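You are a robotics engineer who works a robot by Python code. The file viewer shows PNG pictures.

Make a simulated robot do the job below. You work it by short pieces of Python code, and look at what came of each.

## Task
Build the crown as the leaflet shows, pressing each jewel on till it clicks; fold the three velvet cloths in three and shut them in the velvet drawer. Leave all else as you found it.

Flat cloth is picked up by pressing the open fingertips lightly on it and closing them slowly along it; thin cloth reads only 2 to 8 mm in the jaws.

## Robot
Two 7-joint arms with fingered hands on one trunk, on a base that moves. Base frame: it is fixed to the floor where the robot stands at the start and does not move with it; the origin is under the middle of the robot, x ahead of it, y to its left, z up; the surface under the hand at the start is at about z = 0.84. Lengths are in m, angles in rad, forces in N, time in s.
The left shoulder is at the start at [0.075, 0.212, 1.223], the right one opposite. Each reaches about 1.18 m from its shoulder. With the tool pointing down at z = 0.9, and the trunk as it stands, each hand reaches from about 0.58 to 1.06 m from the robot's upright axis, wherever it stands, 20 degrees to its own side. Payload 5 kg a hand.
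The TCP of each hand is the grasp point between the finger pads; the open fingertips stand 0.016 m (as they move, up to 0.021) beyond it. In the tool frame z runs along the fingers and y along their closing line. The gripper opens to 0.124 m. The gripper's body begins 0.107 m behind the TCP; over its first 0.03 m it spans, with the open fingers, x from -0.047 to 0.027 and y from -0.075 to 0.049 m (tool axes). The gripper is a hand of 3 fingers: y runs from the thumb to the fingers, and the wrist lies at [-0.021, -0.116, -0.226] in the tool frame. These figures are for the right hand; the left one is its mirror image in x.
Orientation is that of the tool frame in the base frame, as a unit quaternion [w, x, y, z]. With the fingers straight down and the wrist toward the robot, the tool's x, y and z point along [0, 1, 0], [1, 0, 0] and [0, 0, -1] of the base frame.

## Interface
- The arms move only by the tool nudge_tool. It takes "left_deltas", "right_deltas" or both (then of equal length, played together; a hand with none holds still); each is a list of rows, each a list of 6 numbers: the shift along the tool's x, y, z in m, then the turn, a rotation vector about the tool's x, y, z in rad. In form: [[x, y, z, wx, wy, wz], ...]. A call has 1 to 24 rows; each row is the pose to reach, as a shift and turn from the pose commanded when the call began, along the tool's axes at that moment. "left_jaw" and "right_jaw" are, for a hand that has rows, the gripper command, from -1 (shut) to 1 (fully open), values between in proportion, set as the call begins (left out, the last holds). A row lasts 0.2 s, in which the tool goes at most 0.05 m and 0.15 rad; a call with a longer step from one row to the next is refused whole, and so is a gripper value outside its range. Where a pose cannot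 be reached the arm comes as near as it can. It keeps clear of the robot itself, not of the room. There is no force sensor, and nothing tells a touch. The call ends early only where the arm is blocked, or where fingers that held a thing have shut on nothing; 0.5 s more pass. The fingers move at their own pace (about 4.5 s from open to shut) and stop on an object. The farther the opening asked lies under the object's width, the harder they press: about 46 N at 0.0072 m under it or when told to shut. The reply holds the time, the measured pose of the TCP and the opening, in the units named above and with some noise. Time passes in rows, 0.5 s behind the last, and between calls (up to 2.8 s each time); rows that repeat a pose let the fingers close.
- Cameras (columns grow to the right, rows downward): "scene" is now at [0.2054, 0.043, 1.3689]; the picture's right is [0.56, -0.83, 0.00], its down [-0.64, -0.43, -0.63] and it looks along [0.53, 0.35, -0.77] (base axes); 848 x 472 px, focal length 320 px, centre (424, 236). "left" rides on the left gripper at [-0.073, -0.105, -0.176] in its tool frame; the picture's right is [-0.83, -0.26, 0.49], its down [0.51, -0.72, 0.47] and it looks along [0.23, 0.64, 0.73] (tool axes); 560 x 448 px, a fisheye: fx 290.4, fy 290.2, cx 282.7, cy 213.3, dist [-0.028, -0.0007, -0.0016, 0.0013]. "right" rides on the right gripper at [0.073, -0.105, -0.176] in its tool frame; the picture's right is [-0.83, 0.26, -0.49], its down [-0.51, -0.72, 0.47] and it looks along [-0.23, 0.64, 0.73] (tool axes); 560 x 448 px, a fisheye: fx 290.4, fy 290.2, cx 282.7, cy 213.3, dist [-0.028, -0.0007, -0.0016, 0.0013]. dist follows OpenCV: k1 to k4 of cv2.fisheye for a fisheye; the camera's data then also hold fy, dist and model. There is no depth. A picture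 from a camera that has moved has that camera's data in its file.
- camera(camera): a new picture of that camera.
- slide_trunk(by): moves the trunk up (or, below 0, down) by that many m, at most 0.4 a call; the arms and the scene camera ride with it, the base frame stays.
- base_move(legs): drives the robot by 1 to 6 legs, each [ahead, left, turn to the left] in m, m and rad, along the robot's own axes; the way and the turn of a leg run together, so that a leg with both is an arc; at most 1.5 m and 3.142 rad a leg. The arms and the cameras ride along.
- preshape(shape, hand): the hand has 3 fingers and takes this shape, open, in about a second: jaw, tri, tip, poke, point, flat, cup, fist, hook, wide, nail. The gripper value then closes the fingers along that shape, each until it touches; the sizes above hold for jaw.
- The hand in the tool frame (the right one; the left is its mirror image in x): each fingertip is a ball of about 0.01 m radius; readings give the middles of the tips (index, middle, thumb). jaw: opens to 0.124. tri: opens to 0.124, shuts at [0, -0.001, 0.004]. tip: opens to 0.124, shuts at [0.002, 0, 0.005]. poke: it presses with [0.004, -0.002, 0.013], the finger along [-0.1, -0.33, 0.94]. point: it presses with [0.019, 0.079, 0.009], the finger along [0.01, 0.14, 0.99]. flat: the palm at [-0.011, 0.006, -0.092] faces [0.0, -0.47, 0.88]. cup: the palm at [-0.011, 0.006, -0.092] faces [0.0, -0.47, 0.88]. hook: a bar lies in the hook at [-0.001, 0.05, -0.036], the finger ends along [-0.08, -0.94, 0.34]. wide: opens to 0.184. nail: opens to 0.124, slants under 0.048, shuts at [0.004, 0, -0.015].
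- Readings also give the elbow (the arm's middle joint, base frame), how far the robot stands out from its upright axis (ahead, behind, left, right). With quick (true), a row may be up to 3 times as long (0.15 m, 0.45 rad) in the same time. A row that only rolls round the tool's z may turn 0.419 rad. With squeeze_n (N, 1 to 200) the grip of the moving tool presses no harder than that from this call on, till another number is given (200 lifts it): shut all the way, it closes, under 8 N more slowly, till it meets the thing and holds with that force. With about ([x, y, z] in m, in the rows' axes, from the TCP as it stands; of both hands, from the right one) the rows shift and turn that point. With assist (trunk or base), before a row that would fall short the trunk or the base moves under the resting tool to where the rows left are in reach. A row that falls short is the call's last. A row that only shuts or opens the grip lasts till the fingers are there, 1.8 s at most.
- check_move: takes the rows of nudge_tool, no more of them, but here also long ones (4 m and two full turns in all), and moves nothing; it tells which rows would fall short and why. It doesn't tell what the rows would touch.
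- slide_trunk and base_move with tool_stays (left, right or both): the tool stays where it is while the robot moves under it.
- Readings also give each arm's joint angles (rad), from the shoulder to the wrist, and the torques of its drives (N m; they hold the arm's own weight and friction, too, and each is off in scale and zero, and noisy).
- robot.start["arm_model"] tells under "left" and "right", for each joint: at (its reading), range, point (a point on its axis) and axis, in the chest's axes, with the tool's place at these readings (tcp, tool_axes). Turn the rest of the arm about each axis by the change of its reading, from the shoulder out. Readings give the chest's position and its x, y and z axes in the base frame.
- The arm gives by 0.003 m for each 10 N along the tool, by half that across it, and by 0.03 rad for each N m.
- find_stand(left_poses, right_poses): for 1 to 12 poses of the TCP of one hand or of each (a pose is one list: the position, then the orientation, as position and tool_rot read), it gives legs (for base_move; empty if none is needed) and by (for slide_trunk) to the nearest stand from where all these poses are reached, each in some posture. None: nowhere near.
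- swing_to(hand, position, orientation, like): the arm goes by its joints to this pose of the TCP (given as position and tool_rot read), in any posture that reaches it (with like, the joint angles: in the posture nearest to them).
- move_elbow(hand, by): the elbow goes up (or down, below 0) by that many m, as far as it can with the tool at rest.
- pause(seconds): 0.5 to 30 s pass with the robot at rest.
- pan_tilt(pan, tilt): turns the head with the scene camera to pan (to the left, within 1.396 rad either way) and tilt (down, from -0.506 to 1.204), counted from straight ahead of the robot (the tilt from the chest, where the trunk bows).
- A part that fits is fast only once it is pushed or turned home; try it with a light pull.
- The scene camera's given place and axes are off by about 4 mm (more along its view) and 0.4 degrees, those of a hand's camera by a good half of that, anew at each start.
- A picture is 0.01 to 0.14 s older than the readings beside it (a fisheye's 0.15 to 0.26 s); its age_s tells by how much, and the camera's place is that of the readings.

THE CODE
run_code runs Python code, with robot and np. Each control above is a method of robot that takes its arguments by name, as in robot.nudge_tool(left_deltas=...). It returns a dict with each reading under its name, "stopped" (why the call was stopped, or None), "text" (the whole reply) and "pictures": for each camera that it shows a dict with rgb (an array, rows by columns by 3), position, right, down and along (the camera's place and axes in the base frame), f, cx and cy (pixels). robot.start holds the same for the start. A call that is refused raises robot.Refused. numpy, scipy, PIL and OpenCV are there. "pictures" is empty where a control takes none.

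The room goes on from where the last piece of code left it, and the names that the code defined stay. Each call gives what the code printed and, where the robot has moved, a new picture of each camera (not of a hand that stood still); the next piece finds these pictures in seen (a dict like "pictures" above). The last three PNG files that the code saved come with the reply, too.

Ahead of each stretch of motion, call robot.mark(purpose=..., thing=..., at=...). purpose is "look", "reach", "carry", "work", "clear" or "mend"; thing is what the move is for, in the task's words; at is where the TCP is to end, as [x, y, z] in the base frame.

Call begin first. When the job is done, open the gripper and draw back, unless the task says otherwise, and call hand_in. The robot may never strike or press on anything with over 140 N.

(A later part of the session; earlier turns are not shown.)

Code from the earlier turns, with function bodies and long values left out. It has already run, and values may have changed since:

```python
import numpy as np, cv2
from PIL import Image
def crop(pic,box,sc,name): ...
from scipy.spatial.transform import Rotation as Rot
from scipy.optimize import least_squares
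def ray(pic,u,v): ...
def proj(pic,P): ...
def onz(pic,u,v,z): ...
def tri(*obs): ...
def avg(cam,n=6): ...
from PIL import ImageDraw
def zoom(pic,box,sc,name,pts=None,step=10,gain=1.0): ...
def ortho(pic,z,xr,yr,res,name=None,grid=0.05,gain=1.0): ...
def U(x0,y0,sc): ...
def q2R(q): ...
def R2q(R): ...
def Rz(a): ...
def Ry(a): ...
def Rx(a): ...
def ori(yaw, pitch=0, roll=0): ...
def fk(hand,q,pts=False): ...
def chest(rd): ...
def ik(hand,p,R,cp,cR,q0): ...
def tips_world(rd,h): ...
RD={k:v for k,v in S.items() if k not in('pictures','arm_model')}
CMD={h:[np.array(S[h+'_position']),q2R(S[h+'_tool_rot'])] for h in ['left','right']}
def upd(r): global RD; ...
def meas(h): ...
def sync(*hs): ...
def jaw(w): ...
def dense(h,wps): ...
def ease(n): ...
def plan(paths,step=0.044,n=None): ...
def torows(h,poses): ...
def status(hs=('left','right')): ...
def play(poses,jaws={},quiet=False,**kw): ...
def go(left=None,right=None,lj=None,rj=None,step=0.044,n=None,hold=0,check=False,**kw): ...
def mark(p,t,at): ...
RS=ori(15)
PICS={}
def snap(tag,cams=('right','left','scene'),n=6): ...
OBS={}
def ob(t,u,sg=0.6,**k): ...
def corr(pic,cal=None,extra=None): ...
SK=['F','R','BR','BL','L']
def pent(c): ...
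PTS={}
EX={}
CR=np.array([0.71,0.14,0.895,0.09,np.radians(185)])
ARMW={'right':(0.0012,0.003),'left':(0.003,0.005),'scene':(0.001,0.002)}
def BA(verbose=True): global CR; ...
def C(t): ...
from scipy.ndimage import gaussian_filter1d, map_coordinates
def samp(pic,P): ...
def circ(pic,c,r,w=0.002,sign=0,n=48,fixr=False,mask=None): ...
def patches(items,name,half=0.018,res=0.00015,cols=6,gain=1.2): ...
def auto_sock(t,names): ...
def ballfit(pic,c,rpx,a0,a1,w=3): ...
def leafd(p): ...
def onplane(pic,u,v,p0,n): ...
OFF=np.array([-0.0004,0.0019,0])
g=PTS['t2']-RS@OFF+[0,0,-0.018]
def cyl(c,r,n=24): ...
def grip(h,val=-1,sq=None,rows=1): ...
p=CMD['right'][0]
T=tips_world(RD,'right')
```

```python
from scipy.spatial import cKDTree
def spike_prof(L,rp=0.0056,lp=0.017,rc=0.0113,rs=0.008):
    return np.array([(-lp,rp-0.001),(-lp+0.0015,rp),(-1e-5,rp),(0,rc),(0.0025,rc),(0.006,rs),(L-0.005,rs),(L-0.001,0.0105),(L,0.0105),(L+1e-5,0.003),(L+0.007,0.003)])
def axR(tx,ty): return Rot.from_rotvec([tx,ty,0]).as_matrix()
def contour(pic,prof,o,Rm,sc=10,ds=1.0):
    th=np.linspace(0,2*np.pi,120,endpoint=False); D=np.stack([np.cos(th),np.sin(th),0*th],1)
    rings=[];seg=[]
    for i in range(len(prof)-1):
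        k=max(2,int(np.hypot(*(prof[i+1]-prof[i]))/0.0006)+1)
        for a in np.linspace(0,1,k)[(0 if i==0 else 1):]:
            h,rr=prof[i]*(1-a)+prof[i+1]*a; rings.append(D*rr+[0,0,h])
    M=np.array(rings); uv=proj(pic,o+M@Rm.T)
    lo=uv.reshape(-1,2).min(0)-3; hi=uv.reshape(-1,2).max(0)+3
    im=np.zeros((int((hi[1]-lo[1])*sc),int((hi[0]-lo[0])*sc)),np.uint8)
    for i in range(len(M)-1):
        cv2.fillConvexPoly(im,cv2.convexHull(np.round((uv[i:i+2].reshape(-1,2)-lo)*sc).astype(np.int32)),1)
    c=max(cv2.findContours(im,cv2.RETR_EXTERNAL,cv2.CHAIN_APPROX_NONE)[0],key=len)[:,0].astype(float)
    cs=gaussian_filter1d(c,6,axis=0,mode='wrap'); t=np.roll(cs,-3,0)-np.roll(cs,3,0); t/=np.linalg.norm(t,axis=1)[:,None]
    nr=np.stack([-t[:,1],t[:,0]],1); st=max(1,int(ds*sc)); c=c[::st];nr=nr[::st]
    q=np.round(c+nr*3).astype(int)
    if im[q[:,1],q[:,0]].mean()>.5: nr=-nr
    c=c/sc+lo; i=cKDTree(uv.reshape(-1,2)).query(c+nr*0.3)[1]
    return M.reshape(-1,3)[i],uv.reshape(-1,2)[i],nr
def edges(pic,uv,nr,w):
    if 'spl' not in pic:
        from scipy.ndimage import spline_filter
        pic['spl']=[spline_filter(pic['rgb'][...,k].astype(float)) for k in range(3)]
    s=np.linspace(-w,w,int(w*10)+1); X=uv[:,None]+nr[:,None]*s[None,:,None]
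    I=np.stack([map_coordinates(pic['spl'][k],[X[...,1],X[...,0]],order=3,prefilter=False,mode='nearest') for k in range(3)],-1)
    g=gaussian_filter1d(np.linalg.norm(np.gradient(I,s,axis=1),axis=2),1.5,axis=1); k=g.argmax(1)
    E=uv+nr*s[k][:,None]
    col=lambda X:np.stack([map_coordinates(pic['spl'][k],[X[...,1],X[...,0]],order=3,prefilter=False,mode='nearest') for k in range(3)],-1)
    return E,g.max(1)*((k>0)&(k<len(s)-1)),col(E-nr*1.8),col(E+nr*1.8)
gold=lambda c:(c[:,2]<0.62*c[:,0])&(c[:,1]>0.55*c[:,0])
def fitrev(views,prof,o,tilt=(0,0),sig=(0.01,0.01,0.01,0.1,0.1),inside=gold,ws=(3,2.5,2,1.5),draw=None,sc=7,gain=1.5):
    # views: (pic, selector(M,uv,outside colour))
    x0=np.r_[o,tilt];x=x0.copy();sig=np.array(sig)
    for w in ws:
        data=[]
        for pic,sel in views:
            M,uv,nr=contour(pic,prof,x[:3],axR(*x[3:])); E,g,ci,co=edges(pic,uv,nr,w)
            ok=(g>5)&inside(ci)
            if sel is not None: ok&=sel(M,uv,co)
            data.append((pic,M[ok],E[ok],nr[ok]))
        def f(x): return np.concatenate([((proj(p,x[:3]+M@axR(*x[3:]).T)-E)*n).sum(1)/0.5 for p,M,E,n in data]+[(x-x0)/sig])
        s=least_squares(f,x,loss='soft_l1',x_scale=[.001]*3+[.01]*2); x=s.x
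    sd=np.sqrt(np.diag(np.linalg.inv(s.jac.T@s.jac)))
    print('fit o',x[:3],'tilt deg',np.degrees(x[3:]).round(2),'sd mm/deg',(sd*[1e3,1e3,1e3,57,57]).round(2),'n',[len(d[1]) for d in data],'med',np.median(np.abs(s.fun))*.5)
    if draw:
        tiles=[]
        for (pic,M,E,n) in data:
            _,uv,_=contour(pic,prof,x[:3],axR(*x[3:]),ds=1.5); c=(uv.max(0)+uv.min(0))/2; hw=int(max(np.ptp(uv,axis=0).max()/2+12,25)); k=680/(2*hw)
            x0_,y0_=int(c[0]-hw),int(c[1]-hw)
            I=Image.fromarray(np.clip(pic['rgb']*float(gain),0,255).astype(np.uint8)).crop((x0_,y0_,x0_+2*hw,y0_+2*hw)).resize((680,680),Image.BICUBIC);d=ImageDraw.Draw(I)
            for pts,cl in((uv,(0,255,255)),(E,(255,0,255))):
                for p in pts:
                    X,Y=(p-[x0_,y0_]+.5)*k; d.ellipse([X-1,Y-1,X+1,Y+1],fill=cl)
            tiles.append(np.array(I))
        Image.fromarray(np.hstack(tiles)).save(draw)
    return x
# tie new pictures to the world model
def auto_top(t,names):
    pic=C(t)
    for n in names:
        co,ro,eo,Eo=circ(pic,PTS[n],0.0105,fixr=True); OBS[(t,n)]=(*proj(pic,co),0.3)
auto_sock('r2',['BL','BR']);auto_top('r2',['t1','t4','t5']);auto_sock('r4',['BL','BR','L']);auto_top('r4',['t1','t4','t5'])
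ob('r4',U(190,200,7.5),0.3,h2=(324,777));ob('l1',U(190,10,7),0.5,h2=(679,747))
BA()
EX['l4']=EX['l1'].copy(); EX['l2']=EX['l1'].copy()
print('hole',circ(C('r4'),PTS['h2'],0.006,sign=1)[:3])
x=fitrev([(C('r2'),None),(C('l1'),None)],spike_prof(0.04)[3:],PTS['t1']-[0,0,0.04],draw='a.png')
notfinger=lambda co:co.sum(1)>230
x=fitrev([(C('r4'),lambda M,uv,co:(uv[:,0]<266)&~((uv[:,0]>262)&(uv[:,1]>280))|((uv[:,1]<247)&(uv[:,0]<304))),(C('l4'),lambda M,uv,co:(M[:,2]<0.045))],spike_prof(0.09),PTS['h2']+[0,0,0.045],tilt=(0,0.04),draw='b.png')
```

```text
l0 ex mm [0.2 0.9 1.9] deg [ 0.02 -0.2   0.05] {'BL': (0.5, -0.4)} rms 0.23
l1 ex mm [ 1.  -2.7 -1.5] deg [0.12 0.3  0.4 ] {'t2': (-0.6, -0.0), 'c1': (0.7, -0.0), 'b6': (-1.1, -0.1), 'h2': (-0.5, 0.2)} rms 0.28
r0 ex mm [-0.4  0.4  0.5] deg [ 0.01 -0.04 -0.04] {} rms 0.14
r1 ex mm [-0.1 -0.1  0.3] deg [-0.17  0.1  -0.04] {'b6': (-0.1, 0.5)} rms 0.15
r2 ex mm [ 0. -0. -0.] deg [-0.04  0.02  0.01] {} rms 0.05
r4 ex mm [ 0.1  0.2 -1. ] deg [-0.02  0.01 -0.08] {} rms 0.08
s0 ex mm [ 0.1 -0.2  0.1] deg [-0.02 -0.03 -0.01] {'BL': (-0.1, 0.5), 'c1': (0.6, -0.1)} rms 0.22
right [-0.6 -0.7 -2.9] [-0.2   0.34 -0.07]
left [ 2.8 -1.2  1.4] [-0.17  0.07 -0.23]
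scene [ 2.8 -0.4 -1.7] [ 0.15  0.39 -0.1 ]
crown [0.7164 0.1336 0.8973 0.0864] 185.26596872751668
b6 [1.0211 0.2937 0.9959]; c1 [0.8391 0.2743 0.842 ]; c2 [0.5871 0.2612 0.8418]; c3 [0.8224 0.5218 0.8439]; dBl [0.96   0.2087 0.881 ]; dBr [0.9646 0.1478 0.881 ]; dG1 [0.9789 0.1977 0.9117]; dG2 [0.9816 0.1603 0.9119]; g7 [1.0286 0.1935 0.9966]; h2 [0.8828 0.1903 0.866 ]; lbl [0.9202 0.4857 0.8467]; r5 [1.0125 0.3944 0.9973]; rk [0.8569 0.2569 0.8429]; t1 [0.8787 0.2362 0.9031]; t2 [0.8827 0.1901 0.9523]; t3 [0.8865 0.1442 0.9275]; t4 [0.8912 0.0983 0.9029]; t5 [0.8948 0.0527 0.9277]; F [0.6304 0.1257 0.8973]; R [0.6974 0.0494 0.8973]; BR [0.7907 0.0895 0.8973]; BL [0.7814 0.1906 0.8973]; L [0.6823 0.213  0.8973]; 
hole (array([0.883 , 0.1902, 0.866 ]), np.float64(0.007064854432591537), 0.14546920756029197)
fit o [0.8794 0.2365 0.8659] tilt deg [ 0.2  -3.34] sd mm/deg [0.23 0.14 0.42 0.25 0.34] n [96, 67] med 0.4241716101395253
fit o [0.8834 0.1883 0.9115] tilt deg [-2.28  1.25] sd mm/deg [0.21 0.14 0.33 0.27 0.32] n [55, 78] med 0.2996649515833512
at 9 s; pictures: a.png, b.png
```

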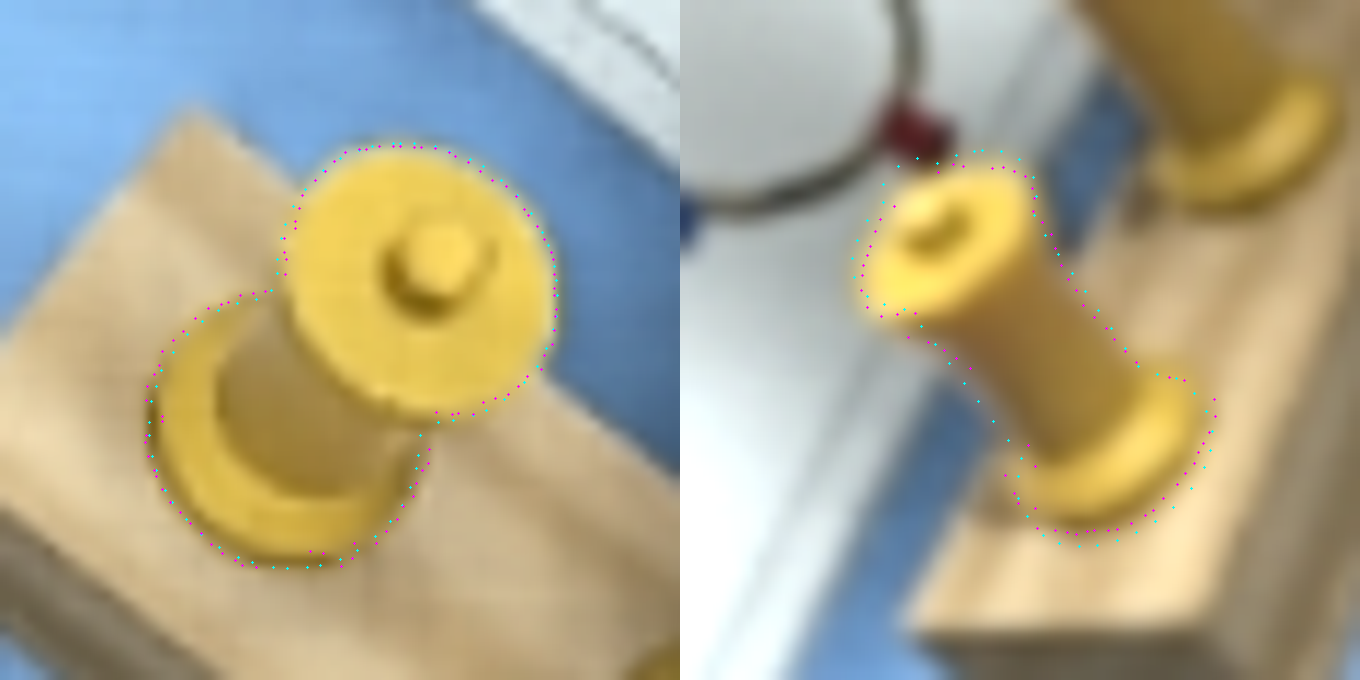

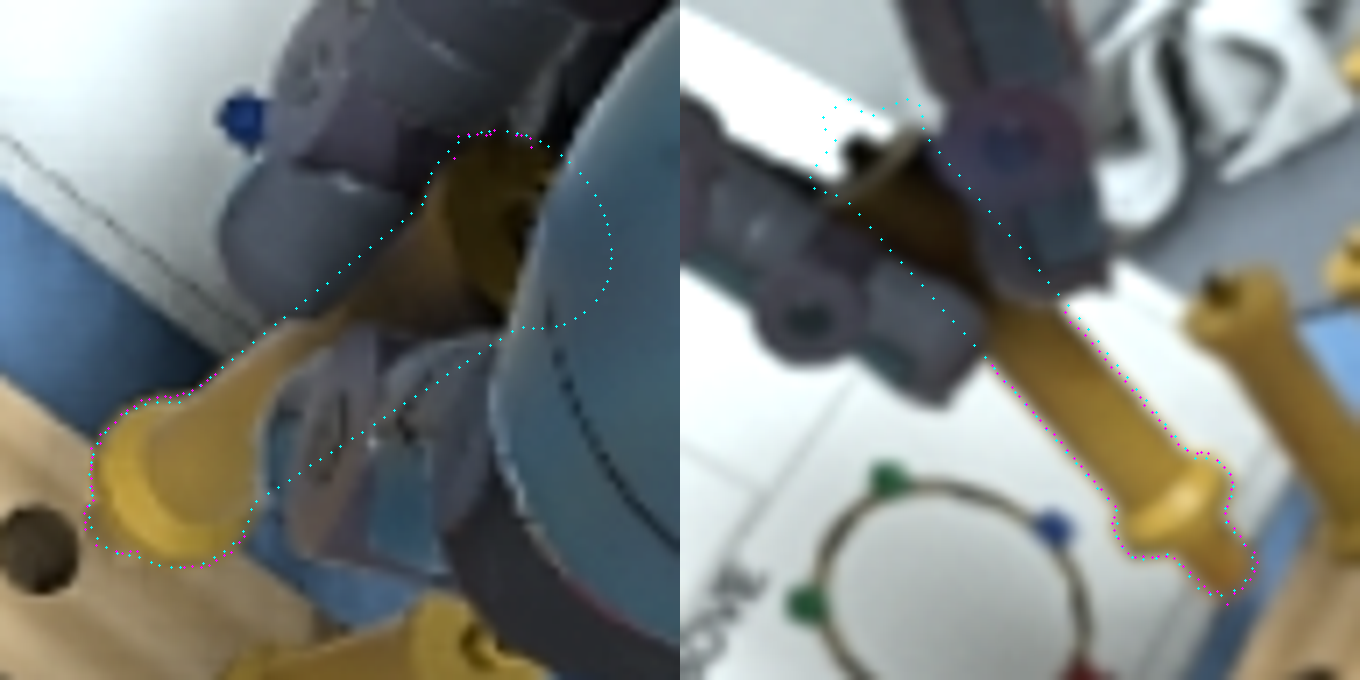

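```python
def spike_prof(L,rp=0.0057,lp=0.017,rc=0.0112,rs=0.008):
    return np.array([(-lp,rp-0.001),(-lp+0.0015,rp),(-1e-5,rp),(0,rc),(0.002,rc),(0.006,rs),(L-0.005,rs),(L-0.001,0.0105),(L,0.0105),(L+1e-5,0.003),(L+0.005,0.003)])
x=fitrev([(C('r2'),None),(C('l1'),None)],spike_prof(0.037)[3:],PTS['t1']-[0,0,0.037],draw='a.png')
x=fitrev([(C('r2'),lambda M,uv,co:(uv[:,0]<292)&(uv[:,1]<280)|(uv[:,0]<250)),(C('l1'),None)],spike_prof(0.086)[3:],PTS['t2']-[0,0,0.086],draw='c.png')
selR=lambda M,uv,co:(uv[:,0]<266)&~((uv[:,0]>262)&(uv[:,1]>280))|((uv[:,1]<262)&(uv[:,0]<304)&(uv[:,0]>288))
x=fitrev([(C('r4'),selR),(C('l4'),lambda M,uv,co:(M[:,2]<0.045))],spike_prof(0.086),PTS['h2']+[0,0,0.045],tilt=(0,0.04),draw='b.png')
def camtool(t):
    # tool pose that goes with picture t in the world model
    pic=PICS[t]; h=pic['cam']; rd=pic['rd']; p=np.array(rd[h+'_position']);R=q2R(rd[h+'_tool_rot'])
    e=EX.get(t,np.zeros(6)); c=corr(pic)['position']; dR=Rot.from_rotvec(e[3:]).as_matrix()
    return c+e[:3]+dR@(p-c),dR@R
p,R=camtool('r4'); print(p,R.T@(x[:3]-p),R.T@axR(*x[3:])[:,2])
for t in ['r1','r2','r4']:
    pic=PICS[t];rd=pic['rd'];p_=np.array(rd['right_position']);R_=q2R(rd['right_tool_rot']);print(R_.T@(pic['position']-p_),R_.T@pic['along'],R_.T@pic['right'])
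```

```text
fit o [0.8782 0.2366 0.8675] tilt deg [ 0.57 -0.3 ] sd mm/deg [0.19 0.15 0.22 0.28 0.35] n [95, 72] med 0.2774161068276877
fit o [0.8828 0.1908 0.867 ] tilt deg [-0.04 -0.88] sd mm/deg [0.19 0.13 0.25 0.14 0.23] n [46, 111] med 0.2911611507956252
fit o [0.8831 0.1884 0.9122] tilt deg [-1.77  3.39] sd mm/deg [0.2  0.15 0.34 0.13 0.21] n [62, 77] med 0.3384633152181742
[0.8816 0.1896 0.9779] [-0.0017  0.0012  0.0657] [ 0.0156  0.0637 -0.9978]
[ 0.0741 -0.1038 -0.1761] [-0.232   0.6404  0.7322] [-0.8299  0.2622 -0.4924]
[ 0.0733 -0.1043 -0.1763] [-0.2299  0.6413  0.7321] [-0.8313  0.2617 -0.4903]
[ 0.0738 -0.104  -0.1763] [-0.2304  0.6412  0.7321] [-0.8314  0.2611 -0.4904]
at 9 s; pictures: a.png, c.png, b.png
```

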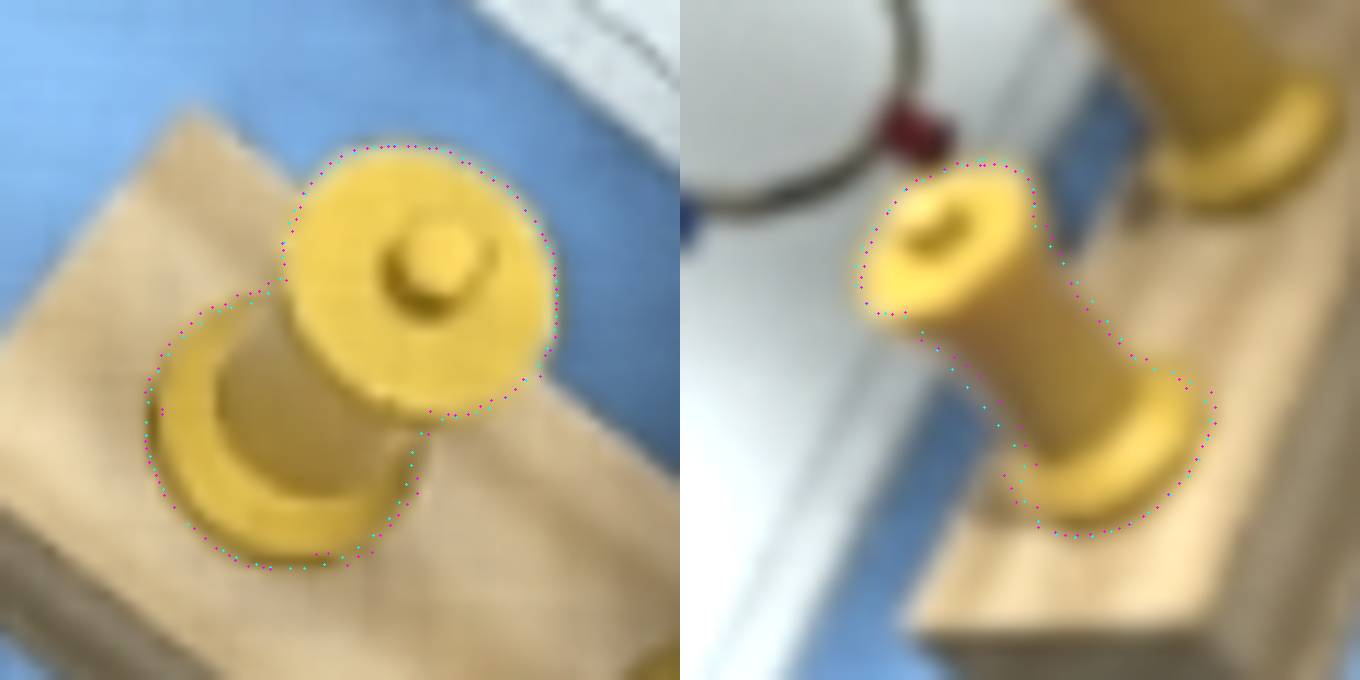

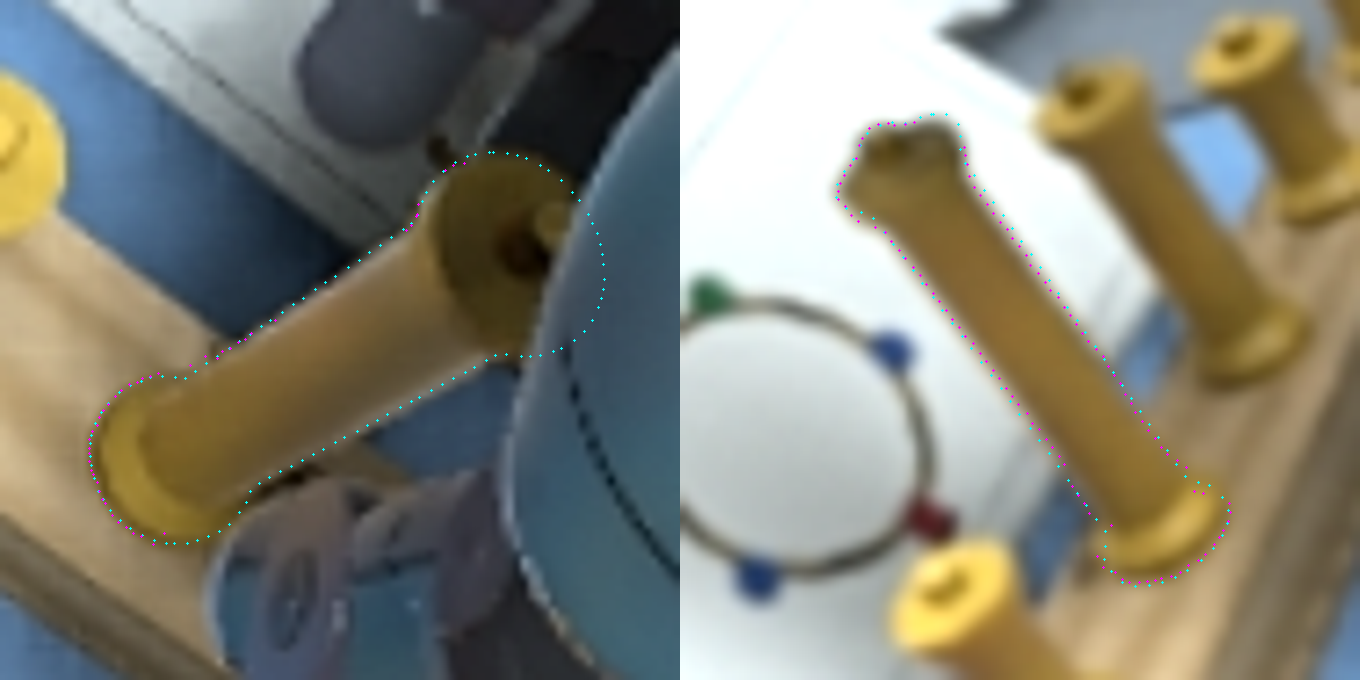

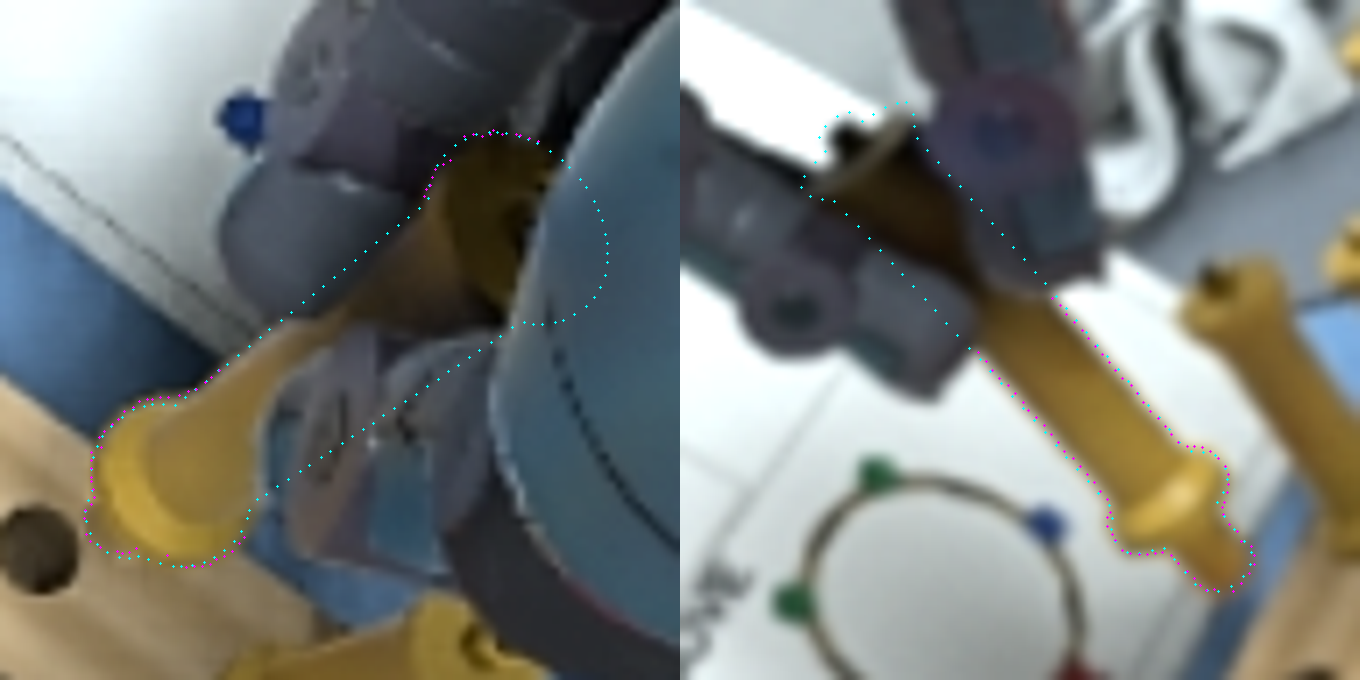

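```python
HELD={}
def sethold(h,t,x):
    p,R=camtool(t); HELD[h]=(R.T@(x[:3]-p),R.T@axR(*x[3:])[:,2]); print('held',HELD[h])
def pose_for(h,o,Rn):
    ot,at=HELD[h]; a=Rn@at; v=np.cross(a,[0,0,1.]); R=Rot.from_rotvec(v/max(np.linalg.norm(v),1e-9)*np.arcsin(min(1,np.linalg.norm(v)))).as_matrix()@Rn
    return (np.array(o)-R@ot,R)
def held_world(h,t):
    p,R=camtool(t); a=R@HELD[h][1]; return p+R@HELD[h][0],(-np.arcsin(a[1]),np.arcsin(a[0]))
sethold('right','r4',x)
P1=pose_for('right',PTS['F']+[0,0,0.026],RS)
mark('carry','tall spike',P1[0])
r=go(right=[([0.86,0.184,1.022],RS),([0.76,0.158,1.03],P1[1]),(P1[0]+[0.012,0.003,0.022],P1[1]),P1])
snap(5)
zoom(r5,(170,170,330,340),6.5,'a.png',pts=proj(corr(r5),cyl(PTS['F'],0.0063)),gain=1.4)
zoom(l5,(400,0,520,130),8,'b.png',pts=proj(corr(l5,None,EX['l1']),cyl(PTS['F'],0.0063)),gain=1.2)
```

```text
held (array([-0.0017,  0.0012,  0.0657]), array([ 0.0156,  0.0637, -0.9978]))
t 11.5
right pos [0.6244 0.1249 0.9891] err mm [-0.6243 -0.034   0.264 ] rot err deg [-0.08  0.09  0.04] open 0.0015
at 11 s; pictures: scene, right, a.png, b.png
```

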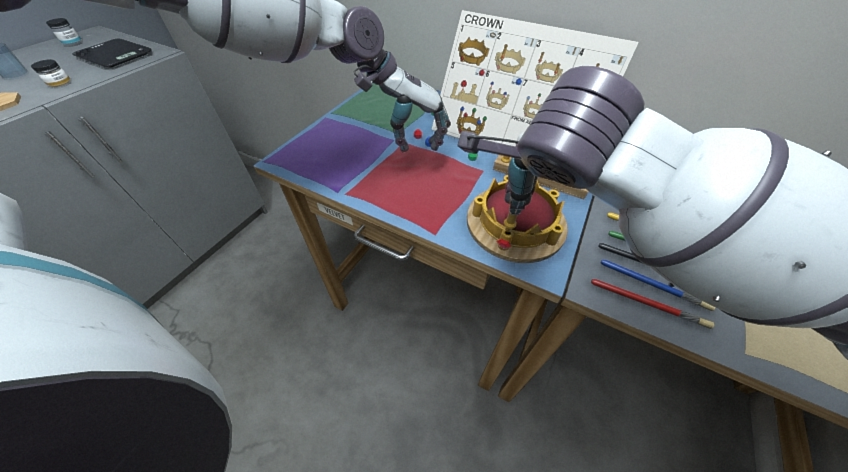

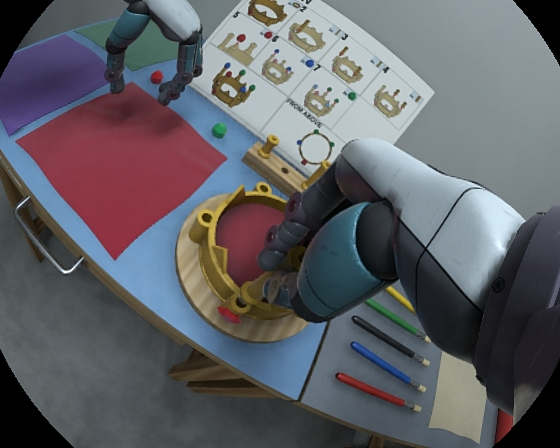

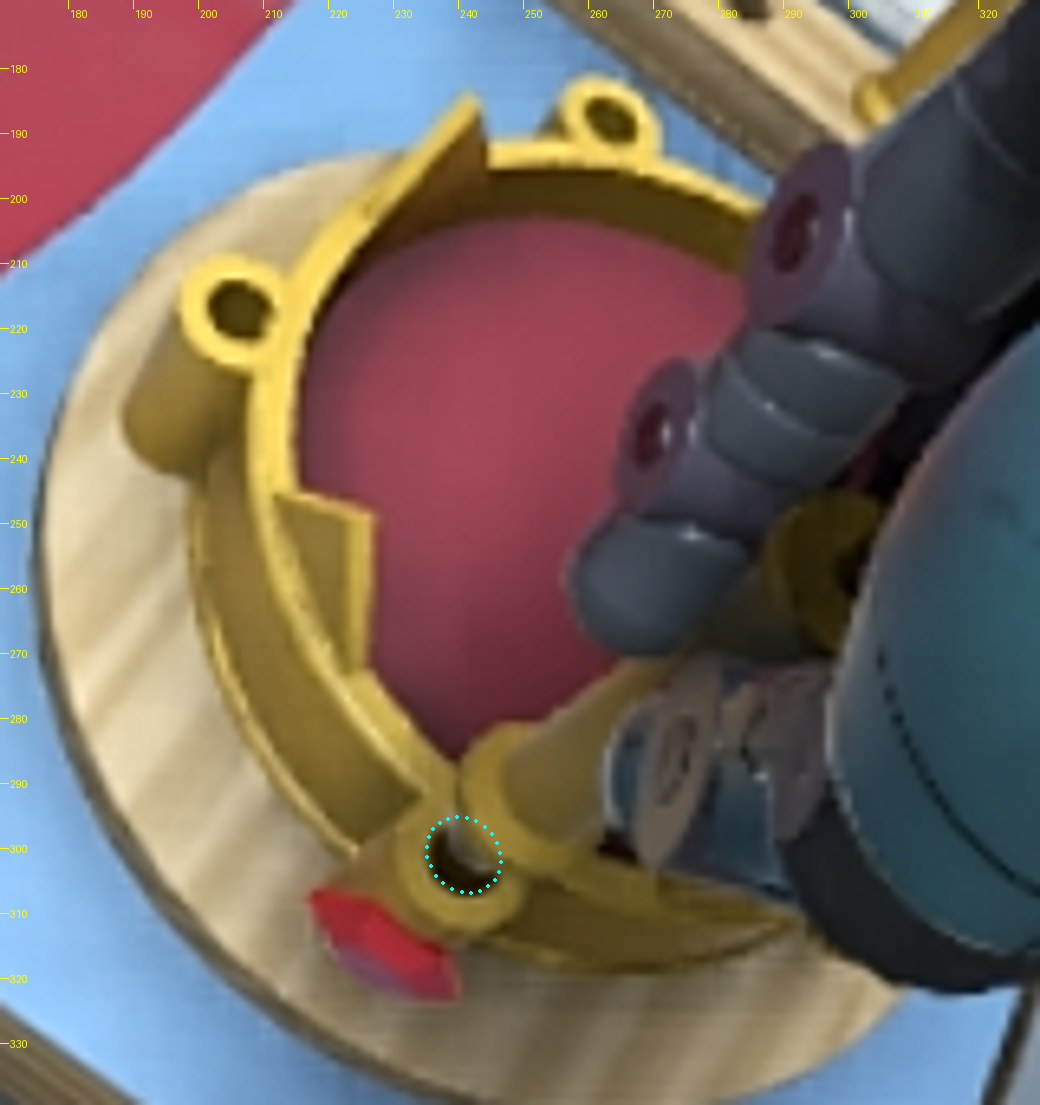

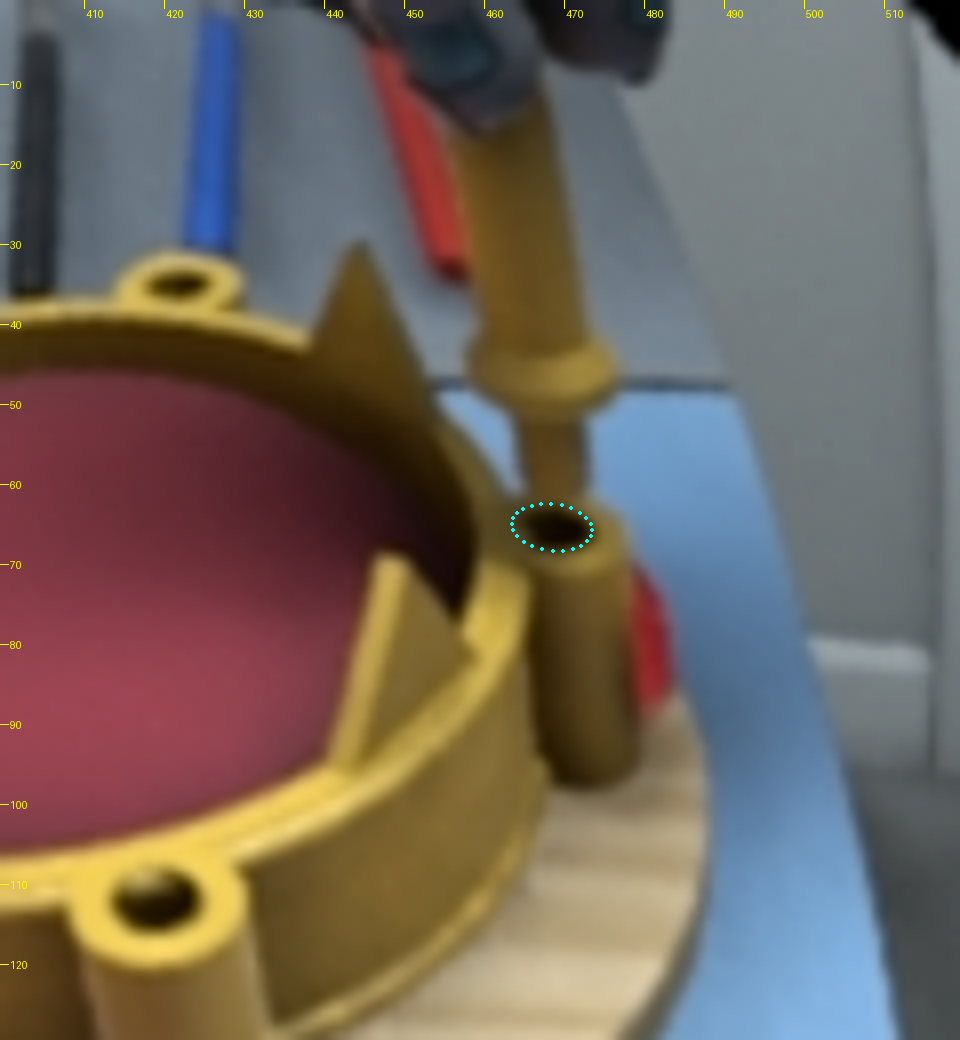

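```python
auto_sock('r5',['BL','L']);auto_top('r5',['t1'])
pic=C('r5');ci,ri,ei,Ei=circ(pic,PTS['F'],0.0063,sign=1,fixr=True,mask=lambda a:(a>70)&(a<260));print(ci-PTS['F']);OBS[('r5','F')]=(*proj(pic,ci),0.35)
def refine_corner(t,n,win=4):
    pic=C(t);uv=proj(pic,PTS[n]).astype(np.float32).reshape(1,1,2)
    a=pic['rgb'].astype(np.float32);g=(a[...,0]-a[...,2]).astype(np.float32)
    c=cv2.cornerSubPix(g,uv.copy(),(win,win),(-1,-1),(3,30,0.01))[0,0]; OBS[(t,n)]=(*c,0.7); return c-uv[0,0]
print([refine_corner('r5',n) for n in ['c1','c2']])
BA(False); print(EX['r5']*1000,CR)
EX['l5']=EX['l1'].copy()
o,tl=held_world('right','r5');print('pred',o-PTS['F'],np.degrees(tl))
selR5=lambda M,uv,co:(uv[:,0]<266)&(uv[:,1]<293)&~((uv[:,0]>260)&(uv[:,1]>278))|((uv[:,1]<262)&(uv[:,0]<304)&(uv[:,0]>288))
x=fitrev([(C('r5'),selR5),(C('l5'),lambda M,uv,co:(M[:,2]<0.045)&(uv[:,1]<60))],spike_prof(0.086),o,tilt=tl,sig=(.002,.002,.001,.02,.02),draw='b.png')
tip=x[:3]+axR(*x[3:])@[0,0,-0.017];print('origin-F',x[:3]-PTS['F'],'tip-F',tip-PTS['F'])
print(circ(C('l5'),PTS['L'],0.006,sign=1)[0]-PTS['L'],circ(C('l5'),PTS['F'],0.006,sign=1)[0]-PTS['F'])
```

```text
[-0.0005 -0.0005  0.    ]
[array([-0.4057,  1.2425], dtype=float32), array([-0.3449,  0.8751], dtype=float32)]
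[-0.2122  0.2475  0.338   0.8545 -1.9173 -0.5179] [0.7165 0.1336 0.8973 0.0863 3.2337]
pred [-0.0006  0.0003  0.0269] [-0.0302 -0.0214]
fit o [0.629  0.1278 0.9251] tilt deg [1.72 0.16] sd mm/deg [0.09 0.14 0.25 0.17 0.21] n [50, 87] med 0.22622249253347015
origin-F [-0.0015  0.0021  0.0278] tip-F [-0.0015  0.0026  0.0108]
[-0.0006  0.0005  0.    ] [-0.0009  0.0007  0.    ]
at 11 s; pictures: b.png
```

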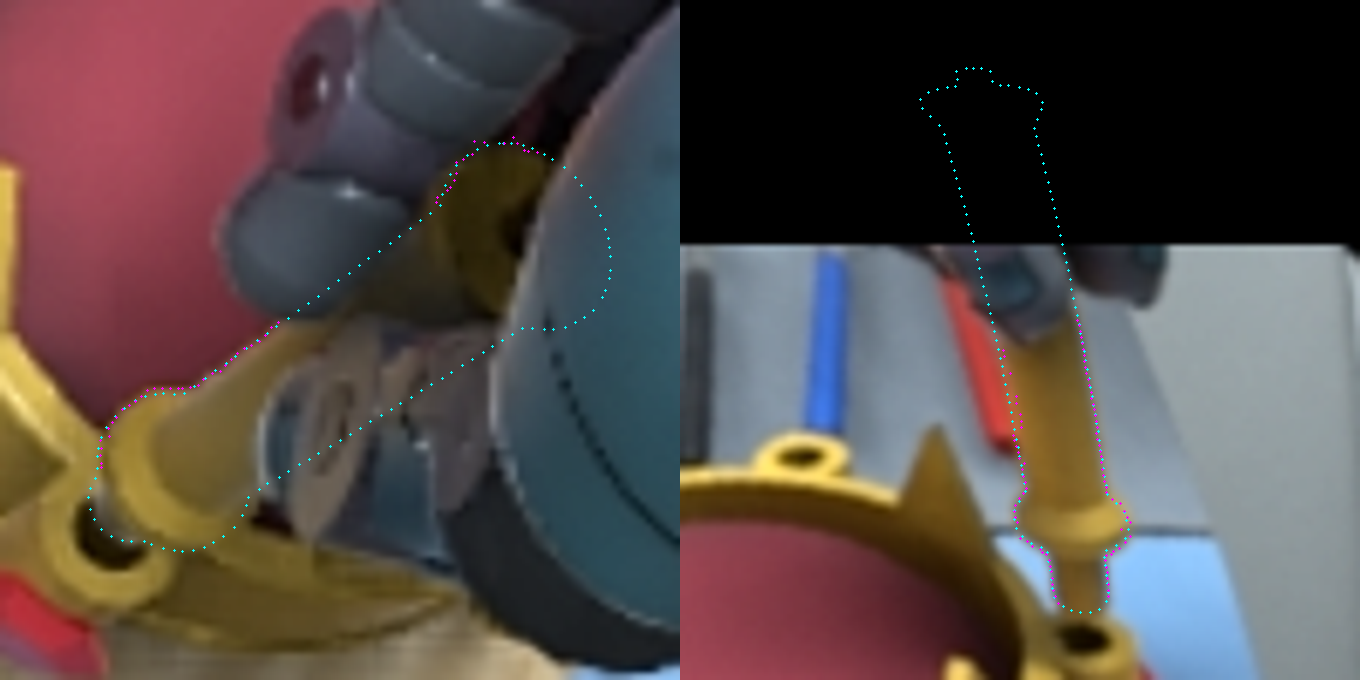

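```python
auto_sock('l5',SK);auto_top('l5',['t1'])
for n in ['c1']: 
    OBS[('l5',n)]=OBS[('l1',n)]
BA(False); print(EX['r5']*1000,EX['l5']*1000,EX['l1']*1000,CR)
print([ (n,(np.array(OBS[('l5',n)][:2])-OBS[('l1',n)][:2]).round(2)) for n in SK+['t1']])
print(l5['position'],l1['position'],l5['along'],l1['along'])
o,tl=held_world('right','r5');print('pred',o-PTS['F'],np.degrees(tl))
selR5=lambda M,uv,co:(uv[:,0]<266)&(M[:,2]>-0.001)&~((uv[:,0]>260)&(uv[:,1]>278))
x=fitrev([(C('r5'),selR5),(C('l5'),lambda M,uv,co:(M[:,2]<0.045)&(uv[:,1]<60))],spike_prof(0.086),o,tilt=tl,sig=(.002,.002,.001,.02,.02),draw='b.png')
tip=x[:3]+axR(*x[3:])@[0,0,-0.017];print('origin-F',x[:3]-PTS['F'],'tip-F',tip-PTS['F'])
A=[np.array(Image.fromarray(np.clip(p['rgb'][235:315,225:315]*1.8,0,255).astype(np.uint8)).resize((720,640),Image.BICUBIC)) for p in (r4,r5)]
Image.fromarray(np.hstack(A)).save('a.png'); print(RD['right_fingertips'])
```

```text
[-0.2515  0.3864  0.3823  1.1649 -2.0505 -0.5279] [ 0.7536 -1.9738 -1.5291 -0.0236  2.377   4.5551] [ 0.6332 -2.1202 -1.191   2.0435  4.3724  4.652 ] [0.7164 0.1339 0.8975 0.0864 3.2329]
[('F', array([0.39, 0.26])), ('R', array([0.5 , 0.44])), ('BR', array([0.6 , 0.72])), ('BL', array([0.41, 0.57])), ('L', array([0.28, 0.31])), ('t1', array([0.91, 0.44]))]
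[0.6148 0.4317 1.106 ] [0.6156 0.4314 1.1063] [ 0.6162 -0.2839 -0.7346] [ 0.6145 -0.2837 -0.7361]
pred [-0.0004  0.0002  0.0267] [-0.0124 -0.0291]
fit o [0.6294 0.1281 0.9254] tilt deg [ 1.67 -0.09] sd mm/deg [0.09 0.13 0.26 0.37 0.25] n [40, 89] med 0.22441895394926994
origin-F [-0.001   0.0021  0.0279] tip-F [-0.001   0.0026  0.0109]
[[0.0124, 0.0075, 0.0062], [-0.0126, 0.012, 0.0046], [-0.0003, -0.0123, 0.003]]
at 11 s; pictures: b.png, a.png
```

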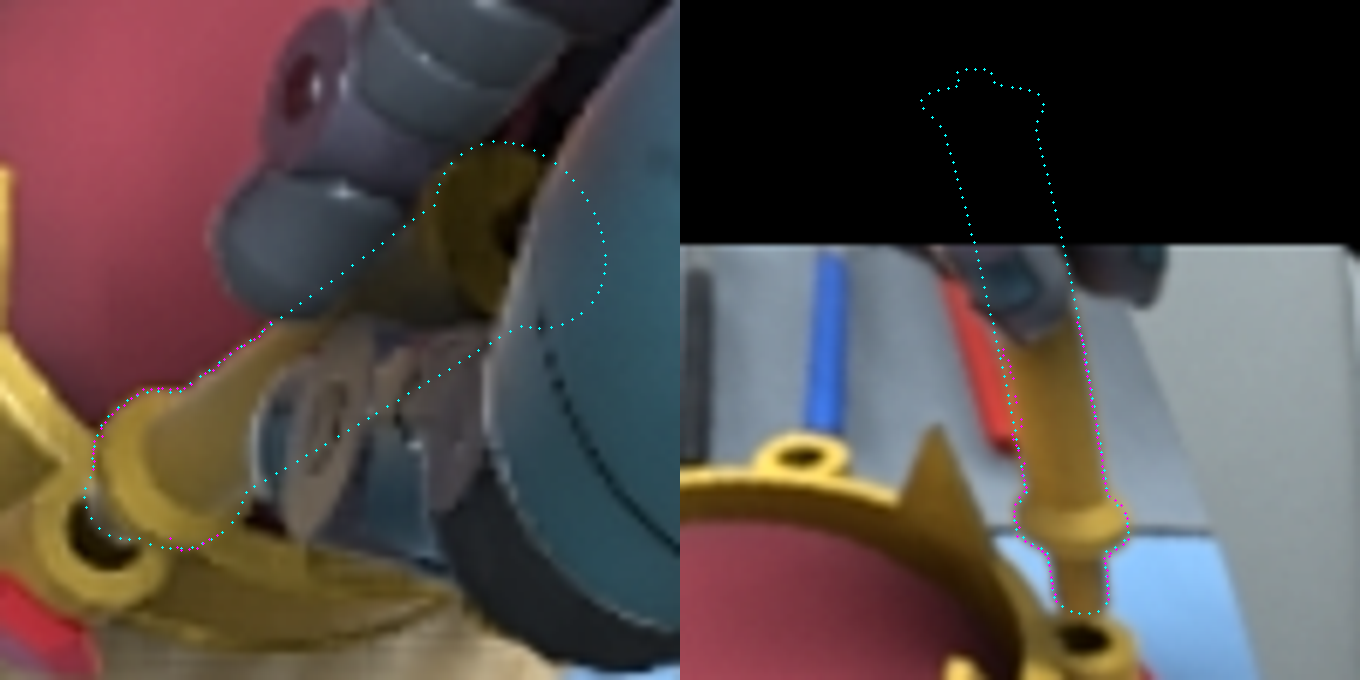

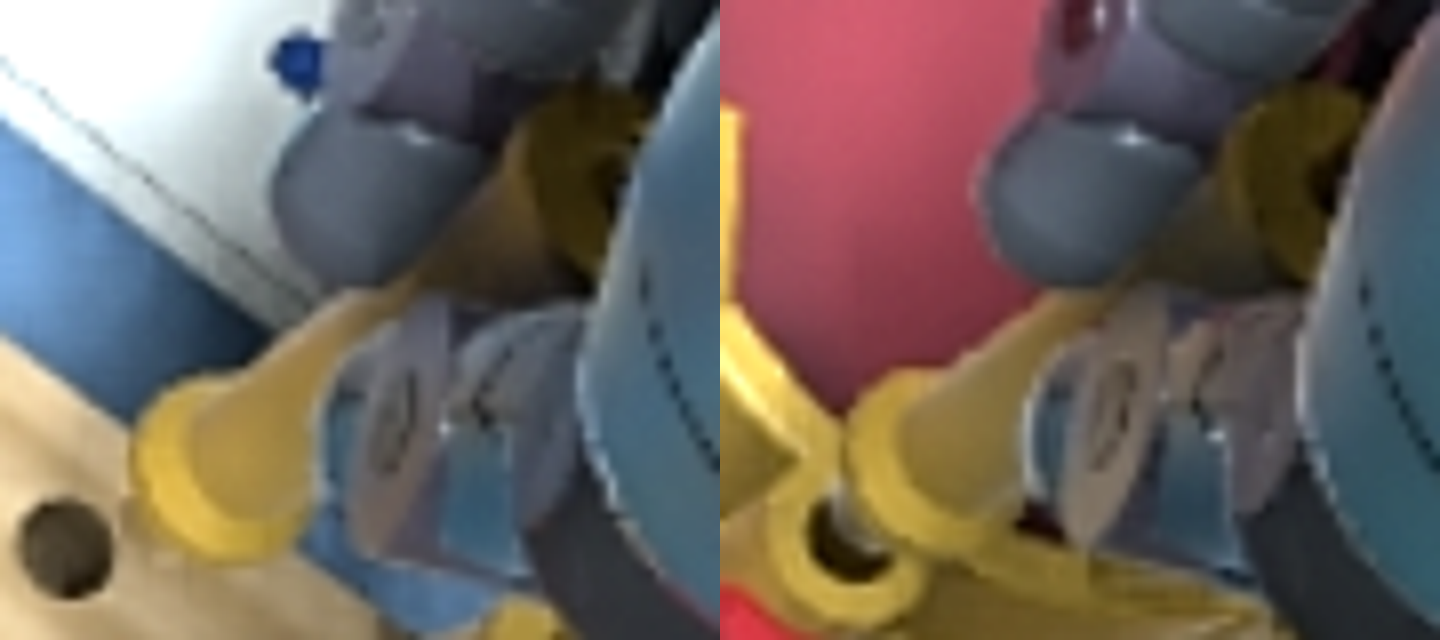

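```python
def relmove(h,x,target,tiltgain=1.0):
    # commanded pose that brings the fitted object origin to target and sets it upright
    p,R=CMD[h]; dR=Rot.from_rotvec(-tiltgain*np.r_[x[3:],0]).as_matrix()
    pm=meas(h)[0]
    return (np.array(target)+dR@(pm-x[:3])+(p-pm),dR@R)
P2=relmove('right',x,PTS['F']+[0,0,0.020])
sethold('right','r5',x)
r=go(right=[P2],n=2)
snap(6,('right','left'))
def reg(t,socks,tops=(),like=None,keep=()):
    if like: EX[t]=EX[like].copy()
    auto_sock(t,socks);auto_top(t,tops)
    if like:
        for n in keep:
            if (like,n) in OBS: OBS[(t,n)]=OBS[(like,n)]
    # pose of this picture alone
    ns=[n for tt,n in OBS if tt==t];o=np.array([OBS[(t,n)] for n in ns]);P=np.array([PTS[n] for n in ns]);w=np.repeat(ARMW[PICS[t]['cam']],3)
    e0=EX.get(t,np.zeros(6)) if like else np.zeros(6)
    s=least_squares(lambda e:np.r_[((proj(corr(PICS[t],None,e),P)-o[:,:2])/o[:,2:]).ravel(),(e-e0)/w],e0,loss='soft_l1',x_scale=0.001)
    EX[t]=s.x; print(t,'ex',(s.x*1000).round(1),'res',(s.fun[:-6].reshape(-1,2)*o[:,2:]).round(2).tolist())
reg('r6',['BL','L'],['t1'],'r5');reg('l6',['L','BL','BR','R'],['t1'],'l5')
o,tl=held_world('right','r6');print('pred',o-PTS['F'],np.degrees(tl))
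x=fitrev([(C('r6'),selR5),(C('l6'),lambda M,uv,co:(M[:,2]<0.045)&(uv[:,1]<62))],spike_prof(0.086),o,tilt=tl,sig=(.002,.002,.001,.02,.02),draw='b.png')
tip=x[:3]+axR(*x[3:])@[0,0,-0.017];print('origin-F',x[:3]-PTS['F'],'tip-F',tip-PTS['F'])
zoom(r6,(220,260,290,325),12,'a.png',pts=proj(C('r6'),cyl(PTS['F'],0.0063)),gain=1.9)
zoom(l6,(440,30,500,90),14,'c.png',pts=proj(C('l6'),cyl(PTS['F'],0.0063)),gain=1.6)
```

```text
held (array([0.0003, 0.0013, 0.0645]), array([-0.0126,  0.055 , -0.9984]))
t 12.4
right pos [0.6259 0.1243 0.9814] err mm [-0.2143 -0.4396  0.4133] rot err deg [ 0.38 -0.08 -0.08] open 0.0015
r6 ex [-1.   0.8 -0.2  2.1 -0.6 -0.6] res [[-0.18, 0.1], [0.01, -0.02], [0.19, -0.09]]
l6 ex [ 0.8 -2.  -1.8  1.   0.7  3.4] res [[-0.03, 0.01], [0.09, 0.07], [0.08, 0.02], [-0.07, -0.03], [-0.13, -0.11]]
pred [-0.0005  0.0007  0.0194] [ 0.5176 -0.0827]
fit o [0.6304 0.126  0.9173] tilt deg [ 0.24 -0.37] sd mm/deg [0.11 0.17 0.33 0.41 0.3 ] n [39, 81] med 0.23941427476640065
origin-F [0.     0.     0.0199] tip-F [0.0001 0.0001 0.0029]
at 12 s; pictures: scene, right, b.png, a.png, c.png
```

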